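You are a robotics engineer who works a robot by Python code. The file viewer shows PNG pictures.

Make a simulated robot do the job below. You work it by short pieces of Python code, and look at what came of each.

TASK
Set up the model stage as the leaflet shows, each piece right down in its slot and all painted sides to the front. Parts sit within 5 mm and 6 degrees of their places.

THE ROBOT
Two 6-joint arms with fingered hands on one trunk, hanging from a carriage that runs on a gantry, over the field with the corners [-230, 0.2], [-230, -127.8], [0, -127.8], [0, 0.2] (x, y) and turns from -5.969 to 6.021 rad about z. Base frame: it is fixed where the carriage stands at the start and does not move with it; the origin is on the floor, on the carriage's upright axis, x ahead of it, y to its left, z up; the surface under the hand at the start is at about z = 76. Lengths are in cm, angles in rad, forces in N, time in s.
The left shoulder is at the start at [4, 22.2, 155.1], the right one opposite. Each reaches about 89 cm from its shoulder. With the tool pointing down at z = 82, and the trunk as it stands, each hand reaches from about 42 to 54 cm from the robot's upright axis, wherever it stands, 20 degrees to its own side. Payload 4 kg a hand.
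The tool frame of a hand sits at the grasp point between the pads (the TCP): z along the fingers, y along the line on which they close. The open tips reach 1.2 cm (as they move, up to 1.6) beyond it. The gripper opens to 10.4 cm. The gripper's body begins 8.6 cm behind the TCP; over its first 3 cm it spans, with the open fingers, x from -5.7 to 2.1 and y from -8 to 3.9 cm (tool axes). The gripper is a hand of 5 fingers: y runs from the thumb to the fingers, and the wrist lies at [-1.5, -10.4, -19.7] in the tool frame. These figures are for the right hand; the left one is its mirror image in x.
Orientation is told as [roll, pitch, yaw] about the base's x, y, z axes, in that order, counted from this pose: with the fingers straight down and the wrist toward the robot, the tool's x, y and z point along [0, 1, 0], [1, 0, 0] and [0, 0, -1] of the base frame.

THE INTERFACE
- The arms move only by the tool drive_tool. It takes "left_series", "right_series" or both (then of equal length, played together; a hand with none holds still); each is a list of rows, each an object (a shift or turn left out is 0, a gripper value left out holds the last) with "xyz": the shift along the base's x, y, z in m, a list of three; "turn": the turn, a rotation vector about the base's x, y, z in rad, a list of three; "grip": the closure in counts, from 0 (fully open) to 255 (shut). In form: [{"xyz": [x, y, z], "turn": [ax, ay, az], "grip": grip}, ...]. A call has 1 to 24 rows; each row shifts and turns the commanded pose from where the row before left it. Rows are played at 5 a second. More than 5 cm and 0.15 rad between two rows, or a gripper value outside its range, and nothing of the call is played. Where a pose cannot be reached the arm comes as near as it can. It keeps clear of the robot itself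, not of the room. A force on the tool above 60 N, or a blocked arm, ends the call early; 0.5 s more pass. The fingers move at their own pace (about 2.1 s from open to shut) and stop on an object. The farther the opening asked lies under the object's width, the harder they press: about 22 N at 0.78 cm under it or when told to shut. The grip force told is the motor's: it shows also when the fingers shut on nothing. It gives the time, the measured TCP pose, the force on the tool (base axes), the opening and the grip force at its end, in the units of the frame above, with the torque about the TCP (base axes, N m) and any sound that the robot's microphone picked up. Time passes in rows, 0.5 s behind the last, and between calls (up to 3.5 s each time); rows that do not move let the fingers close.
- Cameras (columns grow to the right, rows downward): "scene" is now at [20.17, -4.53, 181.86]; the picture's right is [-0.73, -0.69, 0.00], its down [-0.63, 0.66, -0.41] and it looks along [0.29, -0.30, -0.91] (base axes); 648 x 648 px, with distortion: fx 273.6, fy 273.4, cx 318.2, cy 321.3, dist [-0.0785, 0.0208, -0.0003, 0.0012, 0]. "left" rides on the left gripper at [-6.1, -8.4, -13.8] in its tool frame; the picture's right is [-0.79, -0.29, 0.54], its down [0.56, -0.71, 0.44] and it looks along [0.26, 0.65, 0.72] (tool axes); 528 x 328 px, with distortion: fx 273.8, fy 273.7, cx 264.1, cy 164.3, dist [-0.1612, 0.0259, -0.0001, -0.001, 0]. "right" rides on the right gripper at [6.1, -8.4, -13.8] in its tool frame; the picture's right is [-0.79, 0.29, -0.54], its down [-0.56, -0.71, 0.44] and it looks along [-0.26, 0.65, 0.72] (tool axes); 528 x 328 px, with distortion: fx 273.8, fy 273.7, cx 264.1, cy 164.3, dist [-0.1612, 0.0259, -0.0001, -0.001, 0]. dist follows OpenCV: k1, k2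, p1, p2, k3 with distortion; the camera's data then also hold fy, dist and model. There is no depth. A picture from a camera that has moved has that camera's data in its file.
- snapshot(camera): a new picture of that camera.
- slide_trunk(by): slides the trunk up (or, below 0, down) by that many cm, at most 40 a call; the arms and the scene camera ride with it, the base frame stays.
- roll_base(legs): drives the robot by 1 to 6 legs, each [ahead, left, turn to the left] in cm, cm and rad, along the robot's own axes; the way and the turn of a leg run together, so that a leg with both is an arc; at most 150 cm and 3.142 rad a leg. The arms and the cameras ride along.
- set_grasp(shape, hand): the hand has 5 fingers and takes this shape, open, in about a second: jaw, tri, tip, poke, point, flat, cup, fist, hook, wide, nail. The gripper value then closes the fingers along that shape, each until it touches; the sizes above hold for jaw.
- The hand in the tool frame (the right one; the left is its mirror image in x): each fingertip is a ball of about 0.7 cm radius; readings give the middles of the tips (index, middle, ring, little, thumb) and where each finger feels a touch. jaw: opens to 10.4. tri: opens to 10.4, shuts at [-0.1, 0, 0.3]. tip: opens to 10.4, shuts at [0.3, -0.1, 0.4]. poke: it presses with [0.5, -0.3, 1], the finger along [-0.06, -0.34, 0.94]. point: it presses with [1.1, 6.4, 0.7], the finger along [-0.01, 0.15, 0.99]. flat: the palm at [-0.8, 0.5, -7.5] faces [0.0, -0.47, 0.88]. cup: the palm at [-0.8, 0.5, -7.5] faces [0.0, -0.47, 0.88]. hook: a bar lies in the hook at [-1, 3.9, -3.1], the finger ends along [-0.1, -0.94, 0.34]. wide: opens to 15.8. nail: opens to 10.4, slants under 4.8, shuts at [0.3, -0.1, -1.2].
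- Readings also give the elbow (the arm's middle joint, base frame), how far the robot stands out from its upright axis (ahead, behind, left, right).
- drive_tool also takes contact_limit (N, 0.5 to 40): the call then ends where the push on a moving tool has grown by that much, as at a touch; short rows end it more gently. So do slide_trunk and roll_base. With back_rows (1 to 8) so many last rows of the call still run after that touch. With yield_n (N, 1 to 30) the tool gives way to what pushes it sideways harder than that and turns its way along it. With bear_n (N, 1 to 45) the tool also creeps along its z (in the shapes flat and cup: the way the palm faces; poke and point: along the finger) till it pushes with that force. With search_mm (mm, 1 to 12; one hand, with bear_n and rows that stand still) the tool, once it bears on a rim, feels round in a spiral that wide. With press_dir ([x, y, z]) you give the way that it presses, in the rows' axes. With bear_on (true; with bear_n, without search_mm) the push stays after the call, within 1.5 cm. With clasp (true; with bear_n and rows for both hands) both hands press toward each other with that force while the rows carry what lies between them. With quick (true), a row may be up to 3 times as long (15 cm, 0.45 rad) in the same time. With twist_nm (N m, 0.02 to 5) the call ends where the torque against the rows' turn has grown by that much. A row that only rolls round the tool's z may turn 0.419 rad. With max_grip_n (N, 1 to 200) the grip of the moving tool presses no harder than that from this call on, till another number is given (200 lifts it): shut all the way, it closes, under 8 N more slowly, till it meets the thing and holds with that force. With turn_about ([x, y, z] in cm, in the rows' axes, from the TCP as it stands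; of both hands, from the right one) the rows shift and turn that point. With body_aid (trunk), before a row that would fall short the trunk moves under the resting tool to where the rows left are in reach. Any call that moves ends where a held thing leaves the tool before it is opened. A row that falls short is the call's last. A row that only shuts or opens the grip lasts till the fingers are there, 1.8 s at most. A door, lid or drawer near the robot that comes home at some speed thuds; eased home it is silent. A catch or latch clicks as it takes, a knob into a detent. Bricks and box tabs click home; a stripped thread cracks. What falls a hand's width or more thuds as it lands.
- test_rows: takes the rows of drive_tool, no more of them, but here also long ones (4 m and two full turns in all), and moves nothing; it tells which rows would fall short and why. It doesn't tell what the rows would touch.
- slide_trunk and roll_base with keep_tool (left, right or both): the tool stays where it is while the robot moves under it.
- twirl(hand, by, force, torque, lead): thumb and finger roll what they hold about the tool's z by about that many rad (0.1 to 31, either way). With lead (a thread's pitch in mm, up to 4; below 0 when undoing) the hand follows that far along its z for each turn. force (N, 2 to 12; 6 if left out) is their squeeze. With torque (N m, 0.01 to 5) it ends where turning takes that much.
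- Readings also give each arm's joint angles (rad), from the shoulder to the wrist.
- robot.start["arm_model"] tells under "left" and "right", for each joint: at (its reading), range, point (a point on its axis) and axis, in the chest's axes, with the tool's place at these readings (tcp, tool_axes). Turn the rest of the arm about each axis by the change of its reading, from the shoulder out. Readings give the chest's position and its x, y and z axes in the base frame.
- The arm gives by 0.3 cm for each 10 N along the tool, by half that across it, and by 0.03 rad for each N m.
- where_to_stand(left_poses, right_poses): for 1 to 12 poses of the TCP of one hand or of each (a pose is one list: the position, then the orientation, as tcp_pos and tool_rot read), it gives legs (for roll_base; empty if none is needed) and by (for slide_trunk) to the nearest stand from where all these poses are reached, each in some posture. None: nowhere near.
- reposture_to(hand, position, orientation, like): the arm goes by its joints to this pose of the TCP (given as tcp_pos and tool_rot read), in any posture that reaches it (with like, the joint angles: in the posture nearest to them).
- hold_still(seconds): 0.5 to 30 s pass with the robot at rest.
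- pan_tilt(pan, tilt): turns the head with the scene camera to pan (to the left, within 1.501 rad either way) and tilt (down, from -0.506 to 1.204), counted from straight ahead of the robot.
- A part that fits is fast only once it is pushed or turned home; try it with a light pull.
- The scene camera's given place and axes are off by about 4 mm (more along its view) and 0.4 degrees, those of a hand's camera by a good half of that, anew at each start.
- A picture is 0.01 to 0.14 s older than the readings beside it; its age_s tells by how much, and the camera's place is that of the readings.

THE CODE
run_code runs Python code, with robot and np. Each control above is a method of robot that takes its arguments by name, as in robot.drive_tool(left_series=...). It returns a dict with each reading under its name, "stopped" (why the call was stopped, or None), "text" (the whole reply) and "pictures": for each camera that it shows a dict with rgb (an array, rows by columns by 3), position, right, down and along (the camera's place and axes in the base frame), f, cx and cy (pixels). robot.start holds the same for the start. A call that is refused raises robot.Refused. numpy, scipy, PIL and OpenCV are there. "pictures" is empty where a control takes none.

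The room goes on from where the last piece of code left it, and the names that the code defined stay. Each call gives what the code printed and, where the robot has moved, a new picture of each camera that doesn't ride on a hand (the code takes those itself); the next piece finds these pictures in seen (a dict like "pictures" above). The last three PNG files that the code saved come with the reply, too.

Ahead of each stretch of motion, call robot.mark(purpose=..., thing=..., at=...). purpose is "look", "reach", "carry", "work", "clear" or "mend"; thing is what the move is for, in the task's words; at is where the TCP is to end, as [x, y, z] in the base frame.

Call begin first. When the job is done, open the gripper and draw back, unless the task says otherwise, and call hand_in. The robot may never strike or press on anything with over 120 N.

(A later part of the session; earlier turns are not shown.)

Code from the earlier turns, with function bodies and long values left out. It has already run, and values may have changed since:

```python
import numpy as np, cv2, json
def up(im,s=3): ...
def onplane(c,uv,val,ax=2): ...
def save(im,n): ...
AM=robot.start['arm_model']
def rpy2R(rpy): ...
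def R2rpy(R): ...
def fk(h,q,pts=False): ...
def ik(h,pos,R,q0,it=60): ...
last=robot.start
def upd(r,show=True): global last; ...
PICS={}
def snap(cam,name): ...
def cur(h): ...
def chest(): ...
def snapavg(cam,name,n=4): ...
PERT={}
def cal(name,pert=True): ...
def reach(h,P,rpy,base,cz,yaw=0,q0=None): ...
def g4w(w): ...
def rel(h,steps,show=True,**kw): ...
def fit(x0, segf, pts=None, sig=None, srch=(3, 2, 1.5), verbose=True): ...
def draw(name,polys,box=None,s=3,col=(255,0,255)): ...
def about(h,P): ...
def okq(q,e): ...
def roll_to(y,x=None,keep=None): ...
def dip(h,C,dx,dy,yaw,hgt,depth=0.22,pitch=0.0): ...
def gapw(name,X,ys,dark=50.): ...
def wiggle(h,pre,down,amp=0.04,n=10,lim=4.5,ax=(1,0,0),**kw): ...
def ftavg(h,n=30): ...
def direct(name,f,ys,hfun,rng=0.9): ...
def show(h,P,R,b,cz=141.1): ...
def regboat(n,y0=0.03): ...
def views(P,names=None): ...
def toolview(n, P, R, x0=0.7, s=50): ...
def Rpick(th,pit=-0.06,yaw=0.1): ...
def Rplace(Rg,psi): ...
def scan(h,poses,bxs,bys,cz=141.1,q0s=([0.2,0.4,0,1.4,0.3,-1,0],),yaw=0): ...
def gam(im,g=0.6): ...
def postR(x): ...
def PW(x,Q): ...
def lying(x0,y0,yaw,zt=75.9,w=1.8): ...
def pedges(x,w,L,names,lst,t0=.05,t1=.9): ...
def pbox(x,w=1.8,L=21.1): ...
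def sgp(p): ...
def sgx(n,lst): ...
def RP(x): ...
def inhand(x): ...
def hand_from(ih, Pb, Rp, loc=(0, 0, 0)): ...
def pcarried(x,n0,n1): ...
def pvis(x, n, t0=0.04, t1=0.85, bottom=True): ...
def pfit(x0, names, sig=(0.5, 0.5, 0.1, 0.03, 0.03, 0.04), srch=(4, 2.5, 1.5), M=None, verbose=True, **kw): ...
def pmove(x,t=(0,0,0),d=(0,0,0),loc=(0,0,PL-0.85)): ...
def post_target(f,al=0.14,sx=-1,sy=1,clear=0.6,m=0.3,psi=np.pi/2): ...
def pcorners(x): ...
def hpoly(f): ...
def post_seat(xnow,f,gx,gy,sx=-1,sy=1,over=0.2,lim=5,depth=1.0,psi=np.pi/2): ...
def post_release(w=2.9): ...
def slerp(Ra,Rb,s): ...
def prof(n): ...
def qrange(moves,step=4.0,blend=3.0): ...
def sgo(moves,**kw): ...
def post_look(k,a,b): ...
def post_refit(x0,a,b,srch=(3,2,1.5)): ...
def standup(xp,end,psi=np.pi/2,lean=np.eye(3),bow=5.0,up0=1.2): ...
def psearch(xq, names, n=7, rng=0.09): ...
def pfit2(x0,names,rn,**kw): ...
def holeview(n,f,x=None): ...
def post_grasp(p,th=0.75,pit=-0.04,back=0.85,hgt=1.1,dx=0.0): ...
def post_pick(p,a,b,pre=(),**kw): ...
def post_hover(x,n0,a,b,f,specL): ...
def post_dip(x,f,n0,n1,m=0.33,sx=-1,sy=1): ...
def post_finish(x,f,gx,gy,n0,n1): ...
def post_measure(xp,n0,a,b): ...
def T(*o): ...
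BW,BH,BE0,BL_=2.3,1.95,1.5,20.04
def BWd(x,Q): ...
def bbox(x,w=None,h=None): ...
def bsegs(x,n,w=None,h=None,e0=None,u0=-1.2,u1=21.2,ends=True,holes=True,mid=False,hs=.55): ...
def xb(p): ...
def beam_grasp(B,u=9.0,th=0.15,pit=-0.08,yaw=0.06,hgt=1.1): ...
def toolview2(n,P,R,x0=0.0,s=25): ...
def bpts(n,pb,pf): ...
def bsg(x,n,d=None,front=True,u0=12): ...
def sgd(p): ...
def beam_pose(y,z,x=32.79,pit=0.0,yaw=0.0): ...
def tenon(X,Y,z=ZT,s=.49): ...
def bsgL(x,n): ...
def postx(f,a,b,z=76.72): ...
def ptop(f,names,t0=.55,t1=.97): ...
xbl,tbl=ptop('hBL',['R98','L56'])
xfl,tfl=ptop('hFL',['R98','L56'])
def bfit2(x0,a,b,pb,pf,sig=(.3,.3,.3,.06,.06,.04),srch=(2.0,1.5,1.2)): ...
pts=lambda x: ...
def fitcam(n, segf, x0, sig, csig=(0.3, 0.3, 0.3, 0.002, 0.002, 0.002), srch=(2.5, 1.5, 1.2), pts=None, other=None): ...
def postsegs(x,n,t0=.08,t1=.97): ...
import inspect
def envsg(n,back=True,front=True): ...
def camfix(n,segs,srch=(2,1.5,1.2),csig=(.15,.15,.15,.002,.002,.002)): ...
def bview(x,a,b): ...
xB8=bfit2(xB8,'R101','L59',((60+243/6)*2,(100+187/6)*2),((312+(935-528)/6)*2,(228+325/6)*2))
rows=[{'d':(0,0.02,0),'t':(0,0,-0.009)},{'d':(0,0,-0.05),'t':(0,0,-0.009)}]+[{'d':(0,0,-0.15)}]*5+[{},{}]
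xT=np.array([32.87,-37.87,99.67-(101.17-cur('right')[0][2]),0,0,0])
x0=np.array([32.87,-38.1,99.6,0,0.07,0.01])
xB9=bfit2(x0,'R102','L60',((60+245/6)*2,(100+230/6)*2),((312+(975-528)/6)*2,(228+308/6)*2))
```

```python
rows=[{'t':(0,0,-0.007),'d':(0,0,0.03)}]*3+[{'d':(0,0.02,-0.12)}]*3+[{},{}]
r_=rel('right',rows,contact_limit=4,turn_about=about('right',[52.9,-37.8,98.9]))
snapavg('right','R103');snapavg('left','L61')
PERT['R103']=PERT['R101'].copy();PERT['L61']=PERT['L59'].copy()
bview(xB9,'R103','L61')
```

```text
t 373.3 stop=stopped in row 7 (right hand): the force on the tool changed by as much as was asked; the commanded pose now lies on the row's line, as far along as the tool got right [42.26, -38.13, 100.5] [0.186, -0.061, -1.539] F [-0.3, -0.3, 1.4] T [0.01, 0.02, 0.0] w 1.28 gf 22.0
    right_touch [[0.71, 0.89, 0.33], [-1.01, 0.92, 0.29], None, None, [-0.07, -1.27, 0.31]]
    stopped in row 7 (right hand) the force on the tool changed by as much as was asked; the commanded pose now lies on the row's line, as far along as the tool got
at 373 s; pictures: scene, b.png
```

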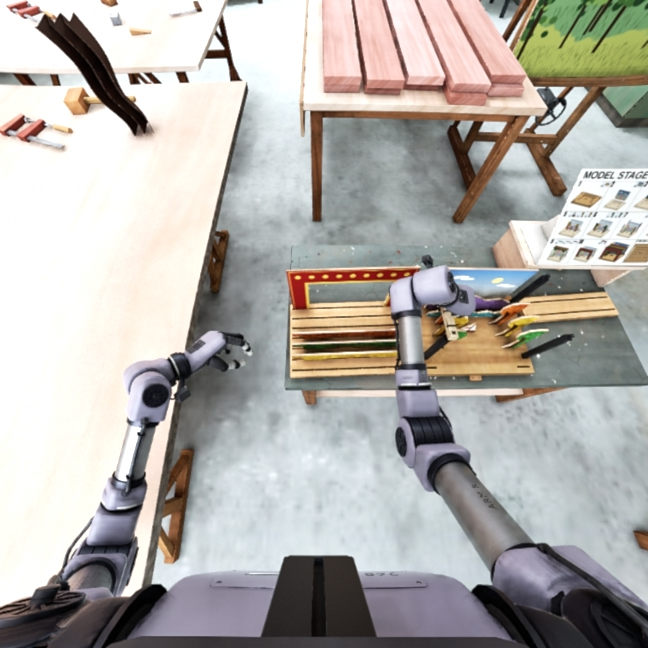

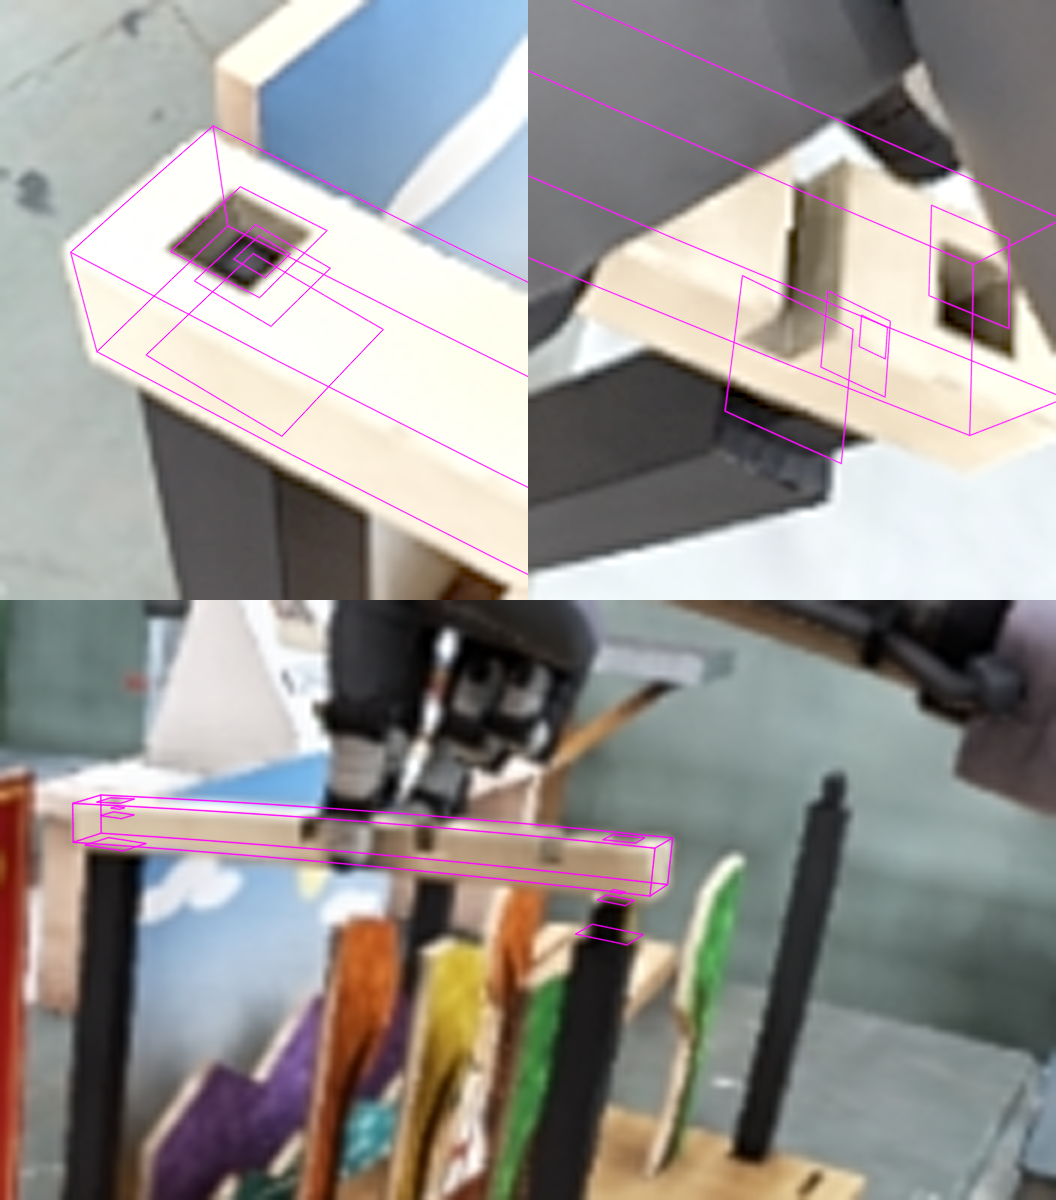

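```python
def pf(n,m,x0):
    def sg(p):
        x=np.r_[x0[:3],p[0],p[1],0];return postsegs(x,n,.1,.93)+postsegs(x,m,.1,.95)
    p=fit(x0[3:5],sg,sig=[.05,.05]);x=np.r_[x0[:3],p,0];print('top',PW(x,[[0,0,22.6]]).round(2));return x
f1=pf('R103','L61',xfl);b1=pf('R103','L61',xbl)
xB10=bfit2(xB9,'R103','L61',((60+240/6)*2,(100+240/6)*2),((312+(978-528)/6)*2,(228+300/6)*2));print(BWd(xB10,[[0,0,0],[BL_,0,0],[9.3,0,0]]).round(2))
f0=pf('R102','L60',xfl)
```

```text
fit [-0.019  0.003] 
 sd [0.001 0.001]
  res ['R103:4 0.28/0.06', 'R103:7 0.17/0.09', 'R103:5 -0.29/0.11', 'L61:4 -0.29/0.25', 'L61:5 -0.09/0.21', 'L61:4 0.16/0.07', 'L61:5 0.03/0.04']
top [[ 32.86 -37.41  99.32]]
fit [-0.011  0.005] 
 sd [0.003 0.003]
  res ['R103:3 0.56/0.15', 'R103:7 -0.05/0.16', 'R103:3 0.76/0.07', 'R103:5 0.15/0.19', 'L61:3 -0.14/0.03', 'L61:4 -0.41/0.18', 'L61:3 0.11/0.04', 'L61:4 -0.21/0.12']
top [[ 52.93 -37.6   99.32]]
fit [ 3.2961e+01 -3.7758e+01  9.9611e+01 -1.0000e-02  6.7000e-02  6.0000e-03] 
 sd [0.021 0.019 0.03  0.005 0.002 0.001]
  res ['R103:12 -0.11/0.17', 'R103:12 0.11/0.07', 'R103:12 0.02/0.09', 'R103:3 -0.07/0.10', 'R103:0 0.00/0.00', 'R103:5 -0.01/0.06', 'R103:0 0.00/0.00', 'R103:1 0.35/0.00', 'R103:0 0.00/0.00', 'R103:0 0.00/0.00', 'R103:0 0.00/0.00', 'R103:1 -0.99/0.00', 'R103:1 -0.12/0.00', 'R103:1 -0.83/0.00', 'R103:1 -0.08/0.00', 'L61:4 0.16/0.54', 'L61:4 0.36/0.37', 'L61:4 0.10/0.20', 'L61:2 -0.05/0.05', 'L61:1 -0.62/0.00', 'L61:1 -1.04/0.00', 'L61:4 0.16/0.54', 'L61:4 0.36/0.37', 'L61:4 0.10/0.20', 'L61:2 -0.05/0.05', 'L61:1 -0.62/0.00', 'L61:1 -1.04/0.00']
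[[ 32.96 -37.76  99.61]
 [ 52.96 -37.64  98.28]
 [ 42.24 -37.71  98.99]]
fit [0.001 0.004] 
 sd [0.001 0.001]
  res ['R102:4 0.30/0.08', 'R102:7 0.16/0.11', 'R102:4 -0.30/0.01', 'L60:4 -0.25/0.25', 'L60:5 -0.05/0.25', 'L60:4 0.20/0.08', 'L60:5 0.00/0.05']
top [[ 32.88 -37.86  99.32]]
at 373 s; pictures: none, as the robot has not moved
```

```python
r_=rel('right',[{'d':(0,0,0.15)},{'d':(-0.05,-0.03,0.12)},{}])
snapavg('right','R104');snapavg('left','L62')
PERT['R104']=PERT['R101'].copy();PERT['L62']=PERT['L59'].copy()
f1=pf('R104','L62',xfl);b1=pf('R104','L62',xbl)
xB11=bfit2(xB10+[0,0,.2,0,0,0],'R104','L62',None,None,srch=(3,2,1.5,1.2));print(BWd(xB11,[[0,0,0],[BL_,0,0],[9.3,0,0]]).round(2))
bview(xB11,'R104','L62')
```

```text
t 373.9 stop=None right [42.05, -38.13, 100.62] [0.186, -0.061, -1.539] F [0.7, 0.3, -1.3] T [-0.01, 0.04, 0.01] w 1.27 gf 22.4
    right_touch [[0.74, 0.87, 0.41], [-0.99, 0.92, 0.28], None, None, [-0.08, -1.35, 0.31]]
fit [0.009 0.004] 
 sd [0.001 0.001]
  res ['R104:4 0.86/0.63', 'R104:5 0.34/0.26', 'R104:7 -0.25/0.34', 'L62:4 -0.19/0.25', 'L62:5 -0.11/0.16', 'L62:4 0.22/0.07', 'L62:5 0.01/0.07']
top [[ 32.89 -38.04  99.32]]
fit [-0.007  0.011] 
 sd [0.004 0.004]
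  res ['R104:3 0.58/0.14', 'R104:7 -0.08/0.19', 'R104:3 0.98/0.06', 'R104:5 0.31/0.23', 'L62:3 -0.26/0.05', 'L62:4 -0.66/0.21', 'L62:3 0.05/0.12', 'L62:4 -0.48/0.15']
top [[ 53.08 -37.68  99.32]]
fit [ 3.2784e+01 -3.7953e+01  9.9053e+01  2.0000e-03  3.2000e-02 -5.0000e-03] 
 sd [0.041 0.03  0.032 0.007 0.002 0.002]
  res ['R104:4 -0.40/0.31', 'R104:12 0.20/0.27', 'R104:12 0.06/0.35', 'R104:0 0.00/0.00', 'R104:0 0.00/0.00', 'R104:2 -0.25/0.09', 'R104:0 0.00/0.00', 'R104:1 -1.71/0.00', 'R104:1 -0.25/0.00', 'R104:0 0.00/0.00', 'R104:0 0.00/0.00', 'R104:0 0.00/0.00', 'R104:0 0.00/0.00', 'R104:0 0.00/0.00', 'R104:0 0.00/0.00', 'L62:4 0.07/0.41', 'L62:3 0.02/0.58', 'L62:4 0.01/0.08', 'L62:2 -0.25/0.17', 'L62:0 0.00/0.00', 'L62:1 -0.43/0.00', 'L62:4 0.07/0.41', 'L62:3 0.02/0.58', 'L62:4 0.01/0.08', 'L62:2 -0.25/0.17', 'L62:0 0.00/0.00', 'L62:1 -0.43/0.00']
[[ 32.78 -37.95  99.05]
 [ 52.81 -38.06  98.42]
 [ 42.08 -38.    98.76]]
at 374 s; pictures: scene, b.png
```

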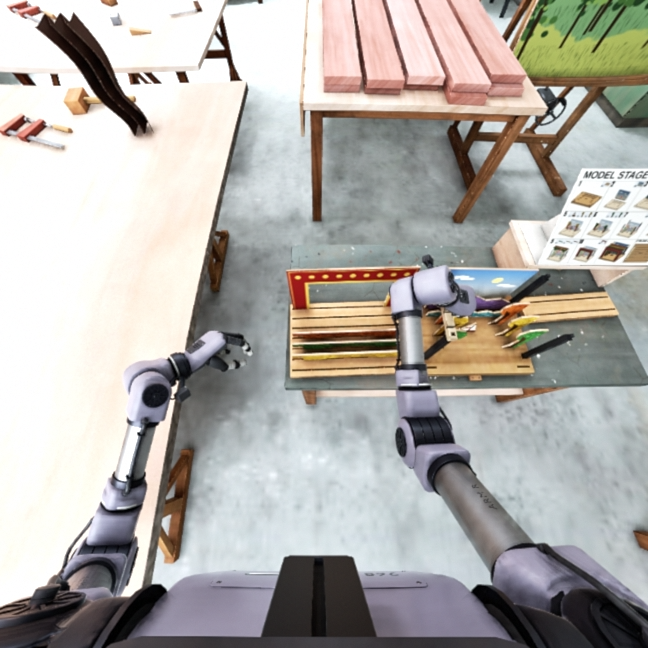

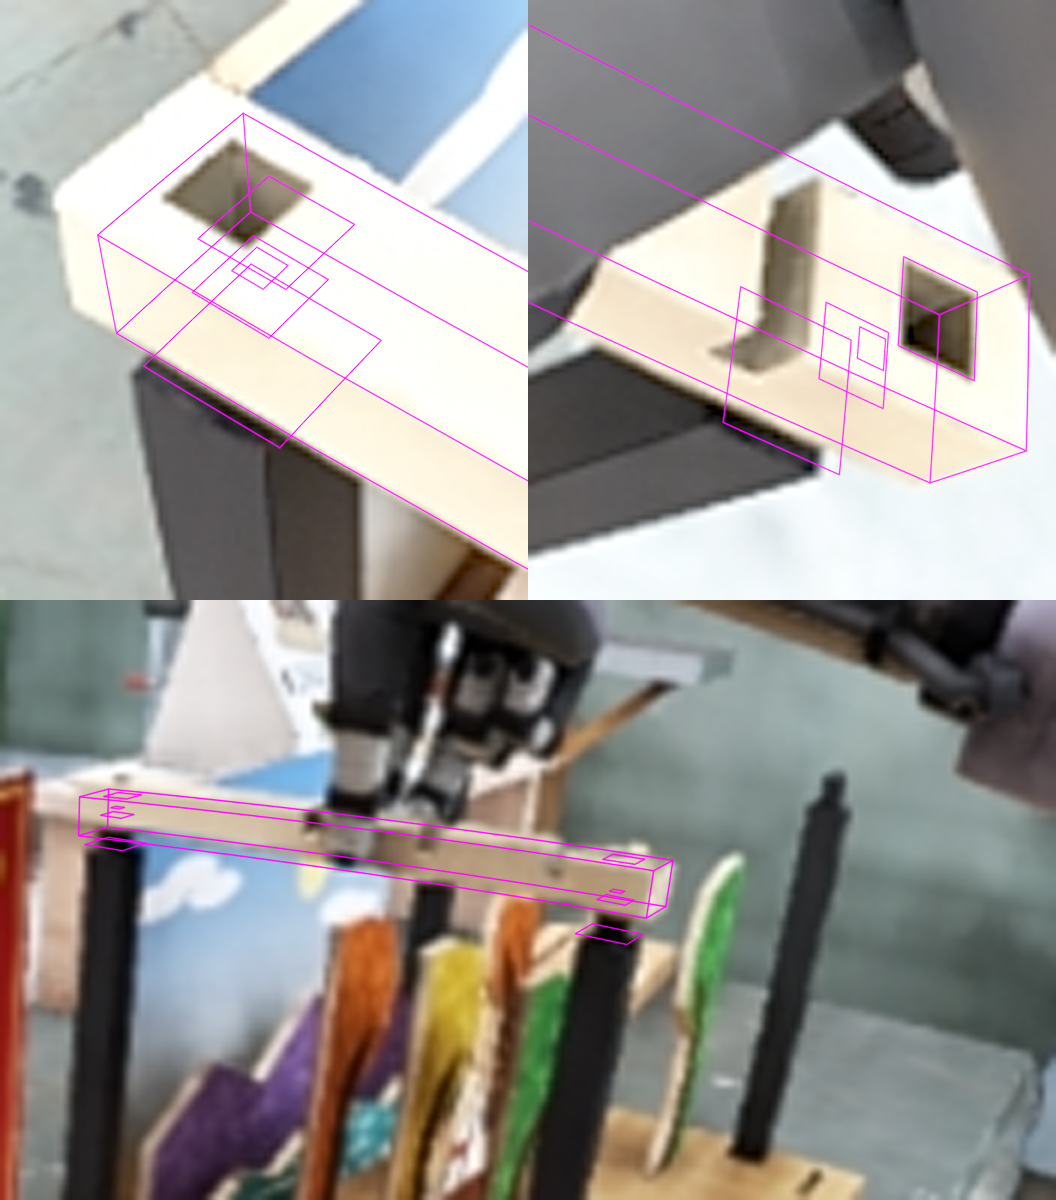

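```python
rows=[{'d':(0,-0.01,-0.25),'t':(0,0,-0.002)}]*5+[{'d':(0,0,-0.12)}]+[{},{}]
r_=rel('right',rows,contact_limit=7)
snapavg('right','R105');snapavg('left','L63')
PERT['R105']=PERT['R101'].copy();PERT['L63']=PERT['L59'].copy()
xB12=bfit2(np.array([32.87,-37.87,98.05,0,0,0]),'R105','L63',None,None,srch=(3,2,1.5,1.2));print(BWd(xB12,[[0,0,0],[BL_,0,0],[9.3,0,0]]).round(2))
bview(xB12,'R105','L63')
```

```text
t 375.7 stop=None right [42.09, -38.21, 99.5] [0.189, -0.061, -1.548] F [0.7, -0.6, 4.1] T [0.05, -0.01, 0.06] w 1.25 gf 22.5
    left_mean force [-0.07, 0.27, -0.18]
    right_mean force [-0.36, 0.3, 2.87]
    right_touch [[0.67, 0.92, 0.39], [-1.01, 0.81, 0.25], None, None, [-0.1, -1.27, 0.34]]
fit [ 3.2801e+01 -3.7912e+01  9.8039e+01 -2.0000e-02 -3.0000e-03 -2.0000e-03] 
 sd [0.021 0.023 0.036 0.005 0.003 0.002]
  res ['R105:12 -0.19/0.13', 'R105:12 0.13/0.07', 'R105:12 0.06/0.11', 'R105:0 0.00/0.00', 'R105:0 0.00/0.00', 'R105:4 0.11/0.09', 'R105:0 0.00/0.00', 'R105:1 -1.16/0.00', 'R105:1 -0.28/0.00', 'R105:0 0.00/0.00', 'R105:0 0.00/0.00', 'R105:1 -1.09/0.00', 'R105:1 0.03/0.00', 'R105:1 -1.02/0.00', 'R105:0 0.00/0.00', 'L63:4 0.13/0.50', 'L63:4 0.37/0.41', 'L63:3 0.03/0.11', 'L63:2 -0.29/0.34', 'L63:1 -0.08/0.00', 'L63:1 -0.16/0.00', 'L63:4 0.13/0.50', 'L63:4 0.37/0.41', 'L63:3 0.03/0.11', 'L63:2 -0.29/0.34', 'L63:1 -0.08/0.00', 'L63:1 -0.16/0.00']
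[[ 32.8  -37.91  98.04]
 [ 52.84 -37.94  98.11]
 [ 42.1  -37.93  98.07]]
at 376 s; pictures: scene, b.png
```

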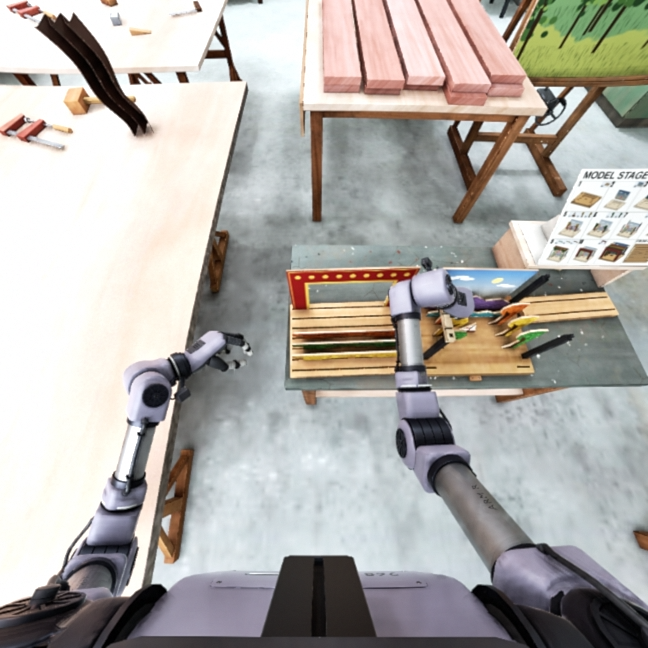

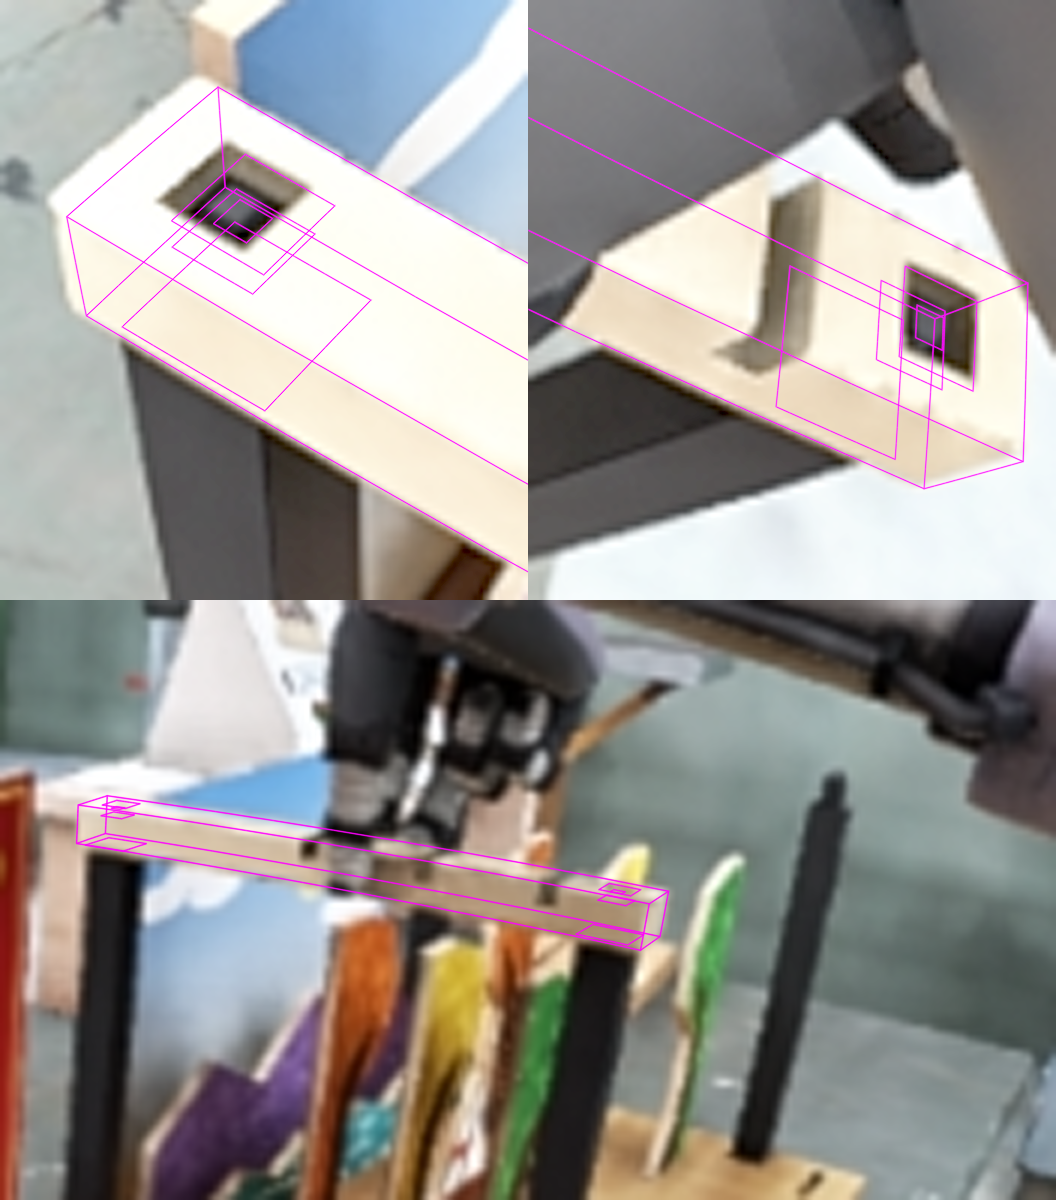

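```python
Rk=rpy2R([0,-0.6,-0.12]);Rg=rpy2R([0,-0.2,0.14])
poses=[([75.8,-93,74.6],Rk),([62,-93,76.5],Rk),([52,-93,82],Rk),([63.3,-93.5,77.3],Rg),([56,-93.5,84],Rg)]
for cz in (141.1,133,126,120,115):
    print('cz',cz);scan('right',poses,[-0.5,-5],[-62,-70],cz)
```

```text
cz 141.1
(-0.5, -62) -- [0.61, 0.01, 0.33, 0.13, 0.28, -0.07] e11.9 [0.61, 0.02, 0.06, 0.16, 0.58, -0.08] e1.3 [-0.05, 0.05, 1.29, 0.33, 0.02, -0.25] e3.5 [0.71, 0.14, 0.3, 0.97, -0.29, -1.03] [0.16, 0.15, 1.33, 0.36, -0.66, -0.29]
(-0.5, -70) -- [0.67, -0.05, 0.44, 1.15, 0.14, -1.13] e10.2 [0.56, -0.09, 0.2, 0.37, 0.52, -0.34] e0.6 [-0.07, -0.12, 1.35, 0.48, 0.03, -0.56] e4.8 [0.57, -0.02, 0.51, 0.35, -0.25, -0.44] [0.15, -0.03, 1.35, 0.13, -0.66, -0.22]
(-5, -62) -- [0.72, 0.08, 0.44, 1.41, 0.05, -1.34] e13.5 [0.62, 0.02, 0.15, 0.14, 0.47, -0.07] e4.4 [0.1, 0.04, 1.08, 0.17, 0.09, -0.1] e3.1 [0.78, 0.11, 0.23, 0.75, -0.22, -0.81] e4.2 [0.32, 0.13, 1.12, 0.38, -0.62, -0.34]
(-5, -70) -- [0.71, -0.01, 0.48, 1.54, 0.09, -1.51] e13.4 [0.55, -0.09, 0.34, 0.39, 0.38, -0.38] e3.8 [0.06, 0.09, 1.27, 2.43, 0.12, -2.31] [0.73, -0.02, 0.26, 0.31, -0.15, -0.4] e3.2 [0.3, -0.03, 1.15, 0.14, -0.61, -0.22]
cz 133
(-0.5, -62) -- [0.71, 0.09, 0.48, 1.39, 0.04, -1.31] e4.9 [0.23, 0.04, 1.01, 0.18, -0.01, -0.11] e3.4 [-0.14, 0.17, 1.39, -1.3, -0.08, 1.5] [0.41, 0.13, 1.04, 0.38, -0.63, -0.35] [0.14, 0.18, 1.6, 0.31, -0.9, -0.17]
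(-0.5, -70) -- [0.73, -0.04, 0.44, 1.2, 0.14, -1.18] e4.5 [0.2, -0.05, 0.99, -0.73, -0.02, 0.73] e4.6 [-0.14, -0.04, 1.41, -1.37, -0.12, 1.37] [0.39, -0.03, 1.07, 0.14, -0.62, -0.22] [0.14, -0.04, 1.62, 0.09, -0.92, -0.18]
(-5, -62) -- [0.78, 0.12, 0.43, 1.72, 0.02, -1.63] e8.2 [0.44, 0.04, 0.7, 0.31, 0.13, -0.24] e2.1 [-0.0, 0.15, 1.25, -1.28, -0.07, 1.46] [0.62, 0.11, 0.7, 0.45, -0.52, -0.46] [0.28, 0.16, 1.42, 0.31, -0.87, -0.21]
(-5, -70) -- [0.82, -0.04, 0.34, 1.21, 0.14, -1.18] e7.8 [0.37, 0.08, 0.94, 2.41, 0.1, -2.31] [-0.01, -0.03, 1.28, -1.39, -0.13, 1.4] [0.58, -0.03, 0.76, 0.17, -0.5, -0.25] [0.27, -0.04, 1.45, 0.09, -0.88, -0.17]
cz 126
(-0.5, -62) -- [0.78, 0.12, 0.45, 1.56, 0.01, -1.47] e0.3 [0.16, 0.06, 1.19, -0.64, -0.14, 0.73] [-0.15, 0.06, 1.78, -0.26, -0.41, 0.34] [0.37, 0.14, 1.31, 0.31, -0.85, -0.24] [0.16, 0.21, 1.79, 0.3, -1.1, -0.1]
(-0.5, -70) -- [0.84, -0.05, 0.32, 1.06, 0.18, -1.03] [0.15, -0.05, 1.15, -1.22, -0.15, 1.2] [-0.15, -0.21, 1.78, -0.39, -0.39, 0.2] [0.36, -0.03, 1.33, 0.1, -0.85, -0.17] [0.17, -0.05, 1.8, 0.07, -1.14, -0.15]
(-5, -62) -- [0.88, 0.1, 0.36, 1.44, 0.03, -1.37] e3.9 [0.31, 0.22, 0.94, -2.15, 0.02, 2.37] [-0.02, 0.05, 1.66, -0.25, -0.41, 0.32] [0.53, 0.13, 1.06, 0.32, -0.77, -0.29] [0.3, 0.18, 1.61, 0.29, -1.07, -0.14]
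(-5, -70) -- [0.85, 0.01, 0.41, 1.74, 0.09, -1.7] e3.6 [0.3, 0.0, 0.94, -1.63, -0.11, 1.67] [-0.02, -0.18, 1.64, -0.45, -0.39, 0.28] [0.51, -0.03, 1.09, 0.11, -0.77, -0.18] [0.3, -0.04, 1.63, 0.08, -1.09, -0.15]
cz 120
(-0.5, -62) -- [0.64, 0.06, 0.59, -0.77, -0.03, 0.85] e1.6 [0.14, 0.05, 1.49, -0.24, -0.4, 0.3] [-0.14, 0.07, 1.98, -0.17, -0.61, 0.25] [0.38, 0.16, 1.48, 0.29, -1.02, -0.18] [0.21, 0.24, 1.91, 0.31, -1.27, -0.04]
(-0.5, -70) -- [0.63, 0.05, 0.56, -2.1, -0.08, 2.17] [0.14, -0.15, 1.46, -0.5, -0.38, 0.37] [-0.12, -0.26, 1.98, -0.29, -0.6, 0.02] [0.37, -0.04, 1.5, 0.08, -1.03, -0.15] [0.24, -0.06, 1.92, 0.06, -1.32, -0.14]
(-5, -62) -- [0.99, 0.12, 0.25, 1.58, 0.0, -1.51] e0.7 [0.28, 0.04, 1.3, -0.27, -0.35, 0.32] [-0.0, 0.06, 1.85, -0.17, -0.61, 0.23] [0.53, 0.14, 1.25, 0.29, -0.95, -0.22] [0.35, 0.2, 1.74, 0.3, -1.24, -0.1]
(-5, -70) -- [0.84, 0.09, 0.33, -2.8, -0.08, 2.89] e6.1 [0.27, -0.12, 1.26, -0.59, -0.33, 0.5] [0.01, -0.22, 1.84, -0.33, -0.6, 0.1] [0.51, -0.03, 1.28, 0.09, -0.95, -0.16] [0.35, -0.05, 1.75, 0.06, -1.27, -0.14]
cz 115
(-0.5, -62) OK [0.6, 0.04, 0.89, -0.34, -0.26, 0.39] [0.15, 0.05, 1.65, -0.17, -0.57, 0.23] [-0.09, 0.08, 2.11, -0.13, -0.79, 0.21] [0.41, 0.17, 1.59, 0.29, -1.16, -0.14] [0.28, 0.27, 1.99, 0.33, -1.41, -0.0]
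(-0.5, -70) -- [0.59, -0.08, 0.84, -0.8, -0.25, 0.77] [0.16, -0.18, 1.63, -0.38, -0.55, 0.21] [-0.07, -0.31, 2.11, -0.27, -0.77, -0.07] [0.41, -0.04, 1.6, 0.07, -1.18, -0.14] [0.31, -0.06, 2.0, 0.05, -1.47, -0.13]
(-5, -62) -- [0.8, 0.06, 0.46, -0.82, -0.06, 0.88] e1.0 [0.28, 0.04, 1.47, -0.18, -0.52, 0.23] [0.04, 0.07, 1.97, -0.13, -0.78, 0.19] [0.55, 0.15, 1.37, 0.28, -1.09, -0.18] [0.41, 0.22, 1.81, 0.31, -1.37, -0.06]
(-5, -70) -- [0.82, 0.04, 0.38, -2.04, -0.08, 2.1] [0.28, -0.15, 1.45, -0.42, -0.51, 0.29] [0.05, -0.26, 1.97, -0.3, -0.76, 0.02] [0.54, -0.04, 1.39, 0.08, -1.1, -0.14] [0.42, -0.05, 1.82, 0.06, -1.41, -0.12]
at 376 s; pictures: none, as the robot has not moved
```

```python
c,Rc=chest();print(c)
RLp=rpy2R([-0.45,-0.35,-0.1])
for relp in ([37,43,-21],[39,42,-22],[40,40,-20]):
    q,e,mg=reach('left',c+relp,RLp,c[:2],c[2],q0=last['left_joint angles']);print(relp,q.round(2),round(e,2),okq(q,e))
for cz in (113,111):
    scan('right',[([75.8,-93,74.6],Rk),([75.3,-93,76.2],Rk),([64,-93,74.8],rpy2R([0,-0.55,0.05])),([52,-93,84],Rk),([63.3,-93.5,77.3],Rg),([56,-93.5,84],Rg)],[-0.5],[-63,-65],cz)
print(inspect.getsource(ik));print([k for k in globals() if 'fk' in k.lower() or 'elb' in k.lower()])
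```

```text
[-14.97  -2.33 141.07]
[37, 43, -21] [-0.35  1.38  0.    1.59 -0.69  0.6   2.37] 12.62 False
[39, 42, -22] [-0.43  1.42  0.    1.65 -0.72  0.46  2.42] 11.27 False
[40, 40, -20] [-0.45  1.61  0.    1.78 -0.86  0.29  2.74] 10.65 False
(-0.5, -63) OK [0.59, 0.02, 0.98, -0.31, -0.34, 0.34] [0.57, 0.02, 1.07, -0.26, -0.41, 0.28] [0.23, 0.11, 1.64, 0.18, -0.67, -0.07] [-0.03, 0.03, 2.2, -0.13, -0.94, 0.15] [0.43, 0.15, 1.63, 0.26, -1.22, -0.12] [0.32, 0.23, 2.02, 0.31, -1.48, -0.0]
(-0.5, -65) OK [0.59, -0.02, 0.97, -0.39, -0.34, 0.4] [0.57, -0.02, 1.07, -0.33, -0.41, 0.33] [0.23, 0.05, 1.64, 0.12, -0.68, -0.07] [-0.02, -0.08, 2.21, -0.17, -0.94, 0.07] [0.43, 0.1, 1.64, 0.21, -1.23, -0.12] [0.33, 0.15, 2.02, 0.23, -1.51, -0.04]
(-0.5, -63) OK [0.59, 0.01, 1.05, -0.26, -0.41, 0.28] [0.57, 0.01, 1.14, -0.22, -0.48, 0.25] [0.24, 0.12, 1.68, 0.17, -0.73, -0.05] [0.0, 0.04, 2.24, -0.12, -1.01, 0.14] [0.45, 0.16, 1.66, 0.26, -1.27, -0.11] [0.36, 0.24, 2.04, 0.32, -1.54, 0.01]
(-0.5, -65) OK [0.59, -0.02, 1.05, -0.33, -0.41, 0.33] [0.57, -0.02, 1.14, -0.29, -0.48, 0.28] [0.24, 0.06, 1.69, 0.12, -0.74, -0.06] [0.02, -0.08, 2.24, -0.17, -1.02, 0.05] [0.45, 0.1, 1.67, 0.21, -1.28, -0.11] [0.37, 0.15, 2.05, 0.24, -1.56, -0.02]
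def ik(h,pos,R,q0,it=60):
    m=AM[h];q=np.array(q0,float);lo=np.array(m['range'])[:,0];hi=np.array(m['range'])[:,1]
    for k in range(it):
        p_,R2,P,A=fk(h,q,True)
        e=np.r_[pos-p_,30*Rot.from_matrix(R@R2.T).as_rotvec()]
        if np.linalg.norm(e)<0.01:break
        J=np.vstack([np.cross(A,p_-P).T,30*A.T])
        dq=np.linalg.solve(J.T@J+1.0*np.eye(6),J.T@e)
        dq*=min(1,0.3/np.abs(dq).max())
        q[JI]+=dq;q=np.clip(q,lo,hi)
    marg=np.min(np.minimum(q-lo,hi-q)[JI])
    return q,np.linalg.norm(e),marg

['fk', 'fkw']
at 376 s; pictures: none, as the robot has not moved
```

```python
print(AM['left']['range'])
for q in ([-0.2,0.461,0,2.164,1.176,-1.016,-0.1],[-0.1,0.9,0,2.1,1.176,-1.0,-0.1],[0.1,0.9,0,2.1,1.176,-1.0,-0.1],[0.0,1.0,0,2.1,1.0,-0.9,-0.1],[0.2,0.8,0,2.1,0.9,-0.9,-0.1],[0.3,0.6,0,2.1,1.0,-1.0,-0.1],[-0.6,0.5,0,1.6,1.176,-1.016,-0.1],[-0.5,0.7,0,1.9,1.176,-1.016,-0.1]):
    p_,R2,Pj,A=fk('left',np.array(q,float),True);print(q,'tcp',p_.round(1),np.round(R2rpy(R2),2),'elbow',Pj[2].round(1),'wrist',Pj[4].round(1))
```

```text
[[-1.15192, 2.96706], [-0.40143, 2.56563], [0.0, 0.0], [0.03491, 2.51327], [-2.86234, 2.86234], [-2.00713, 2.00713], [-3.00197, 3.00197]]
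[-0.2, 0.461, 0, 2.164, 1.176, -1.016, -0.1] tcp [ 41.5  18.3 -38.6] [-0.6  -0.31 -0.39] elbow [  0.8  37.6 -30.8] wrist [ 32.8  35.3 -27.1]
[-0.1, 0.9, 0, 2.1, 1.176, -1.0, -0.1] tcp [ 45.9  33.6 -35. ] [-0.17 -0.17 -0.52] elbow [  4.9  49.3 -21.6] wrist [ 36.5  44.5 -17.9]
[0.1, 0.9, 0, 2.1, 1.176, -1.0, -0.1] tcp [ 52.   33.6 -26. ] [-0.07 -0.34 -0.54] elbow [  9.1  49.3 -21. ] wrist [ 39.4  44.5 -11.1]
[0.0, 1.0, 0, 2.1, 1.0, -0.9, -0.1] tcp [ 52.1  39.1 -27.1] [ 0.15 -0.29 -0.54] elbow [  7.   51.3 -18.6] wrist [ 37.9  46.  -11.2]
[0.2, 0.8, 0, 2.1, 0.9, -0.9, -0.1] tcp [ 57.6  35.3 -19.3] [ 0.17 -0.56 -0.53] elbow [ 11.7  47.  -22.9] wrist [40.  43.4 -8.1]
[0.3, 0.6, 0, 2.1, 1.0, -1.0, -0.1] tcp [ 58.3  27.4 -17.9] [-0.08 -0.65 -0.5 ] elbow [ 15.3  41.7 -26.2] wrist [42.1 39.8 -8.7]
[-0.6, 0.5, 0, 1.6, 1.176, -1.016, -0.1] tcp [ 10.5  30.8 -66.4] [-0.71  0.59 -0.16] elbow [-10.6  38.8 -26.6] wrist [ 11.9  44.7 -49. ]
[-0.5, 0.7, 0, 1.9, 1.176, -1.016, -0.1] tcp [ 25.1  32.8 -55.9] [-0.53  0.27 -0.34] elbow [ -6.   44.5 -24.5] wrist [ 23.5  45.2 -37.5]
at 376 s; pictures: none, as the robot has not moved
```

```python
for q in ([-0.85,0.35,0,2.1,1.176,-1.016,-0.1],[-0.9,0.4,0,2.15,1.176,-1.016,-0.1],[-0.8,0.35,0,2.0,1.176,-1.016,-0.1],[-0.75,0.3,0,1.85,1.0,-1.016,-0.1]):
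    p_,R2,Pj,A=fk('left',np.array(q,float),True);print(q,'tcp',p_.round(1),np.round(R2rpy(R2),2),'elbow',Pj[2].round(1),'wrist',Pj[4].round(1))
snapavg('scene','S5');cS=cal('S5')
for uv in ((248,82),(200,330),(150,590)):print(onplane(cS,uv,78).round(1))
save(np.array(up(PICS['S5']['rgb'],1.6)),'a.png')
```

```text
[-0.85, 0.35, 0, 2.1, 1.176, -1.016, -0.1] tcp [  9.4  15.9 -55.1] [-0.92  0.33 -0.31] elbow [-18.3  34.1 -23.6] wrist [  8.5  33.6 -41.5]
[-0.9, 0.4, 0, 2.15, 1.176, -1.016, -0.1] tcp [  7.7  16.7 -53.9] [-0.9   0.34 -0.36] elbow [-18.9  35.7 -22.1] wrist [  7.7  34.2 -40.1]
[-0.8, 0.35, 0, 2.0, 1.176, -1.016, -0.1] tcp [  9.6  17.3 -57.8] [-0.91  0.38 -0.29] elbow [-17.1  34.1 -24.7] wrist [  8.9  34.7 -43.7]
[-0.75, 0.3, 0, 1.85, 1.0, -1.016, -0.1] tcp [  7.8  20.6 -63.4] [-0.76  0.49 -0.23] elbow [-16.2  32.5 -26.1] wrist [  8.2  35.5 -46.8]
[215.   43.2  78. ]
[43.1 40.3 78. ]
[-31.1  42.3  78. ]
at 376 s; pictures: a.png
```

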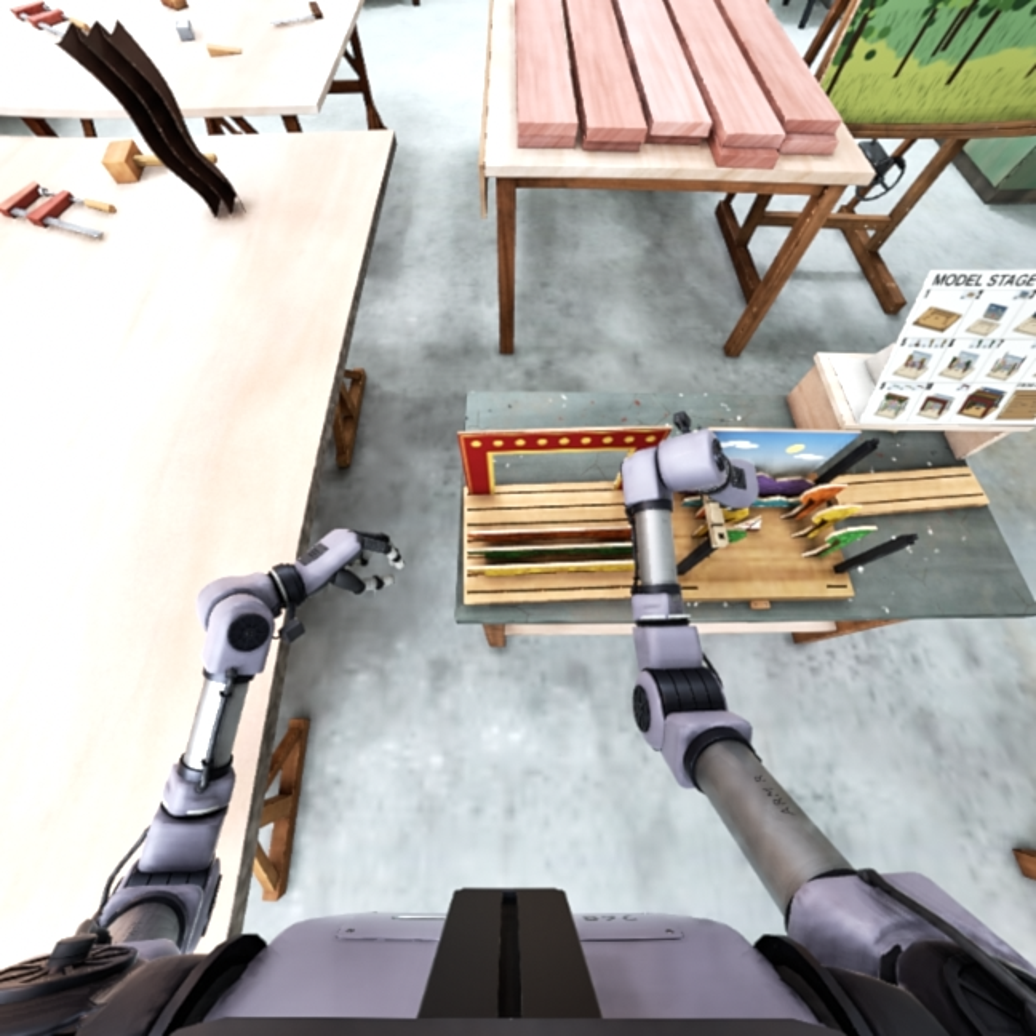

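```python
c,Rc=chest()
pl,Rl=fk('left',np.array([-0.8,0.35,0,2.1,1.176,-1.016,-0.1]));Pl=c+Rc@pl;Rl=Rc@Rl
Ptr=c+np.array([53.5,-30,-28.5]);print(Ptr,Pl)
robot.mark(purpose='clear',thing='first beam',at=[float(v) for v in Ptr.round(1)])
rel('right',[{'g':g4w(3.4)},{'d':(0,0,0.7)},{'d':(0,0,2.0)}])
P,R=cur('right')
mv={'right':[(P+[0,0,3.5],R),(Ptr,Rk)],'left':[(Pl,Rl)]}
print(qrange(mv))
snapavg('left','L64');snapavg('right','R106');PERT['L64']=PERT['L59'].copy();PERT['R106']=PERT['R101'].copy()
pol=bbox(np.array([32.85,-37.87,98.05,0,0,0]))
save(np.vstack([draw('R106',pol,s=2),draw('L64',pol,box=(352,30,528,130),s=6)]),'a.png')
```

```text
[ 38.53 -32.33 112.57] [-2.80903462 13.55486935 86.35729377]
t 378.2 stop=None right [42.02, -38.17, 102.05] [0.187, -0.059, -1.55] F [0.0, 0.4, -0.2] T [0.0, 0.01, 0.0] w 3.37 gf 0.1
right 14 min [ 0.   -0.13  0.    1.4  -0.82 -1.67  0.15] max [ 0.48  0.04  0.    2.18 -0.13 -0.95  1.49] err 0.00
left 14 min [-0.8   0.35  0.    2.1   1.16 -1.02 -0.1 ] max [-0.23  0.47  0.    2.23  1.18 -0.98 -0.03] err 0.01
True
at 378 s; pictures: scene, a.png
```

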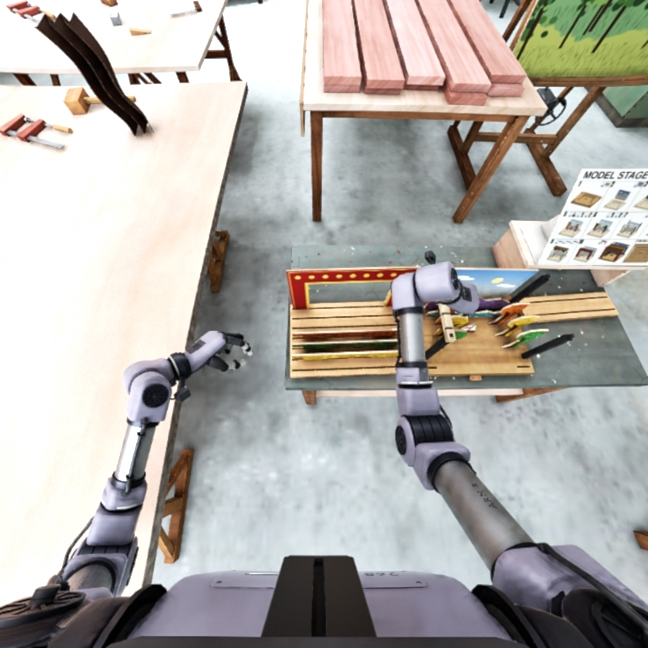

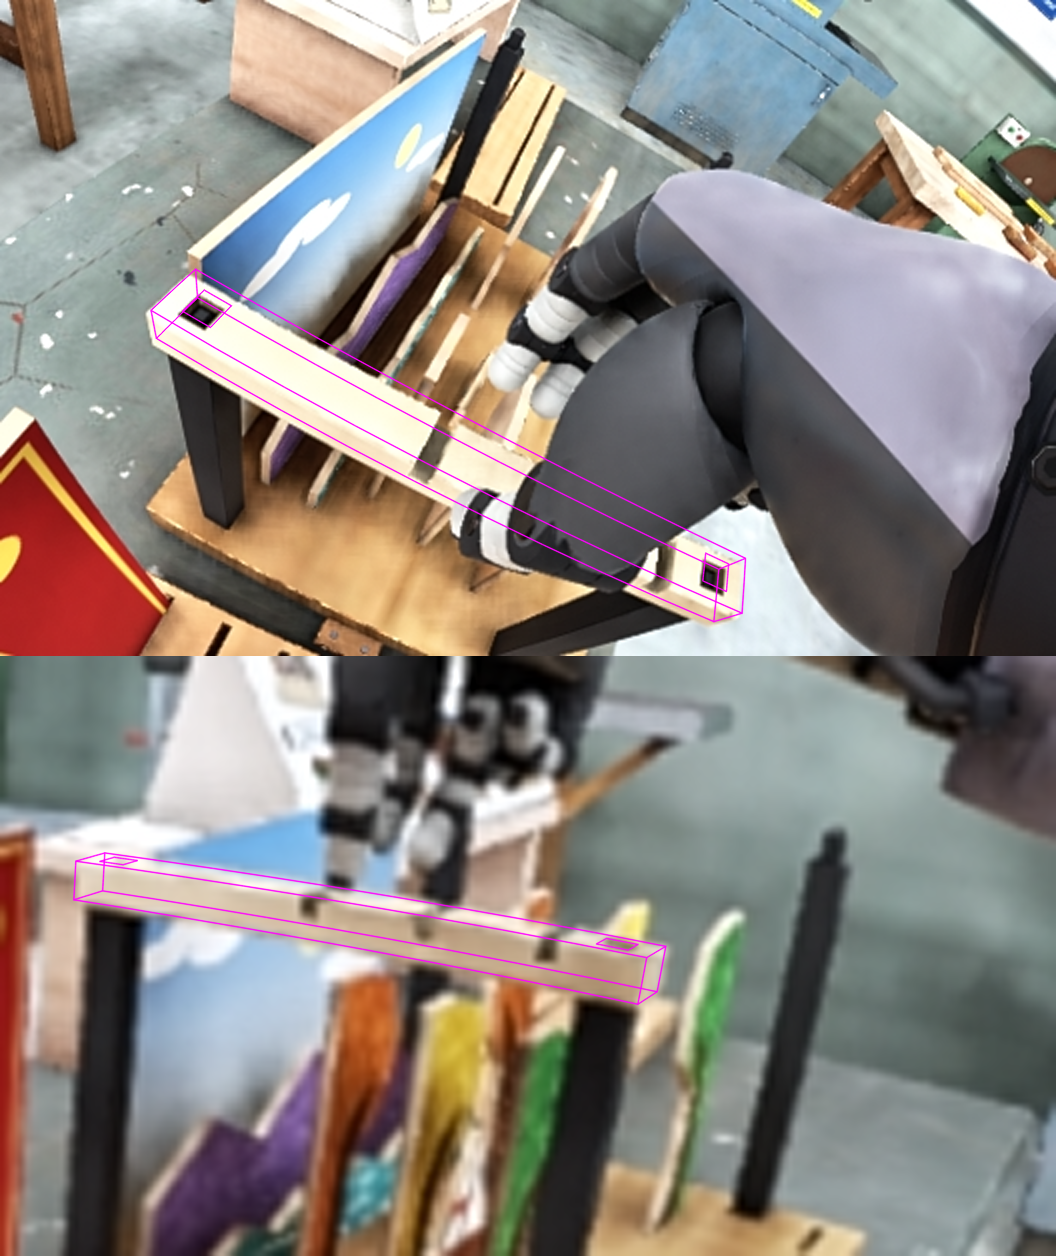

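```python
robot.mark(purpose='reach',thing='second beam under the leaflet bench',at=[53,-93,84.5])
r_=sgo(mv,step=4.5)
r_=robot.set_grasp(shape='hook',hand='right');upd(r_,False);print(r_['right_fingertips'],r_['right_gripper_width'],r_['stopped'])
roll_to(-63,-0.5)
snapavg('scene','S6');snapavg('right','R107')
save(np.array(up(PICS['R107']['rgb'],2)),'a.png')
```

```text
right 13 min [ 0.   -0.13  0.    1.4  -0.82 -1.66  0.15] max [ 0.48  0.04  0.    2.18 -0.13 -0.95  1.48] err 0.00
left 13 min [-0.8   0.35  0.    2.1   1.16 -1.02 -0.1 ] max [-0.23  0.47  0.    2.23  1.18 -0.98 -0.03] err 0.01
 check right n 13 min margin 0.27 max err 0.00 max dq 0.14 q_end [ 0.    0.04  0.    2.18 -0.13 -0.95  0.15]
 check left n 13 min margin 0.28 max err 0.01 max dq 0.07 q_end [-0.8   0.35  0.    2.1   1.18 -1.02 -0.1 ]
t 381.4 stopped=None base [-14.5, -2.35, -0.001] chest [-14.96, -2.32, 141.07]
 left pos [-2.87, 13.46, 86.41] rot [-0.9, 0.284, -0.308] F [0.2, -0.4, -0.5] T [-0.01, -0.03, 0.0] w 1.51 gf 0.0
 right pos [38.57, -32.17, 112.64] rot [0.005, -0.604, -0.121] F [-0.4, 0.6, 0.3] T [0.02, -0.02, -0.01] w 3.37 gf 0.0
  left joints allow a turn about the tool's z of: [1.745, -1.047]
  right joints allow a turn about the tool's z of: [0.524, -2.094]
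  the left wrist leant on something, up to 7 N: 
  err right [0.04 0.16 0.07] [ 0.004 -0.004  0.002] fk [ 0.03  0.02 -0.03]
  err left [-0.06 -0.09  0.05] [ 0.004 -0.    -0.002] fk [-0.04 -0.16 -0.01]
[[0.97, 3.42, -1.49], [-0.96, 3.89, -0.8], [-2.87, 3.4, -1.51], [-5.0, 2.51, -2.73], [4.67, 4.96, -4.19]] 4.03 None
roll t 386.7 None [-0.33, -62.39, 141.14] [1.0, 0.0055, 0.0001] L [11.73, -46.69, 86.32] R [53.38, -92.35, 112.54]
at 387 s; pictures: scene, a.png
```

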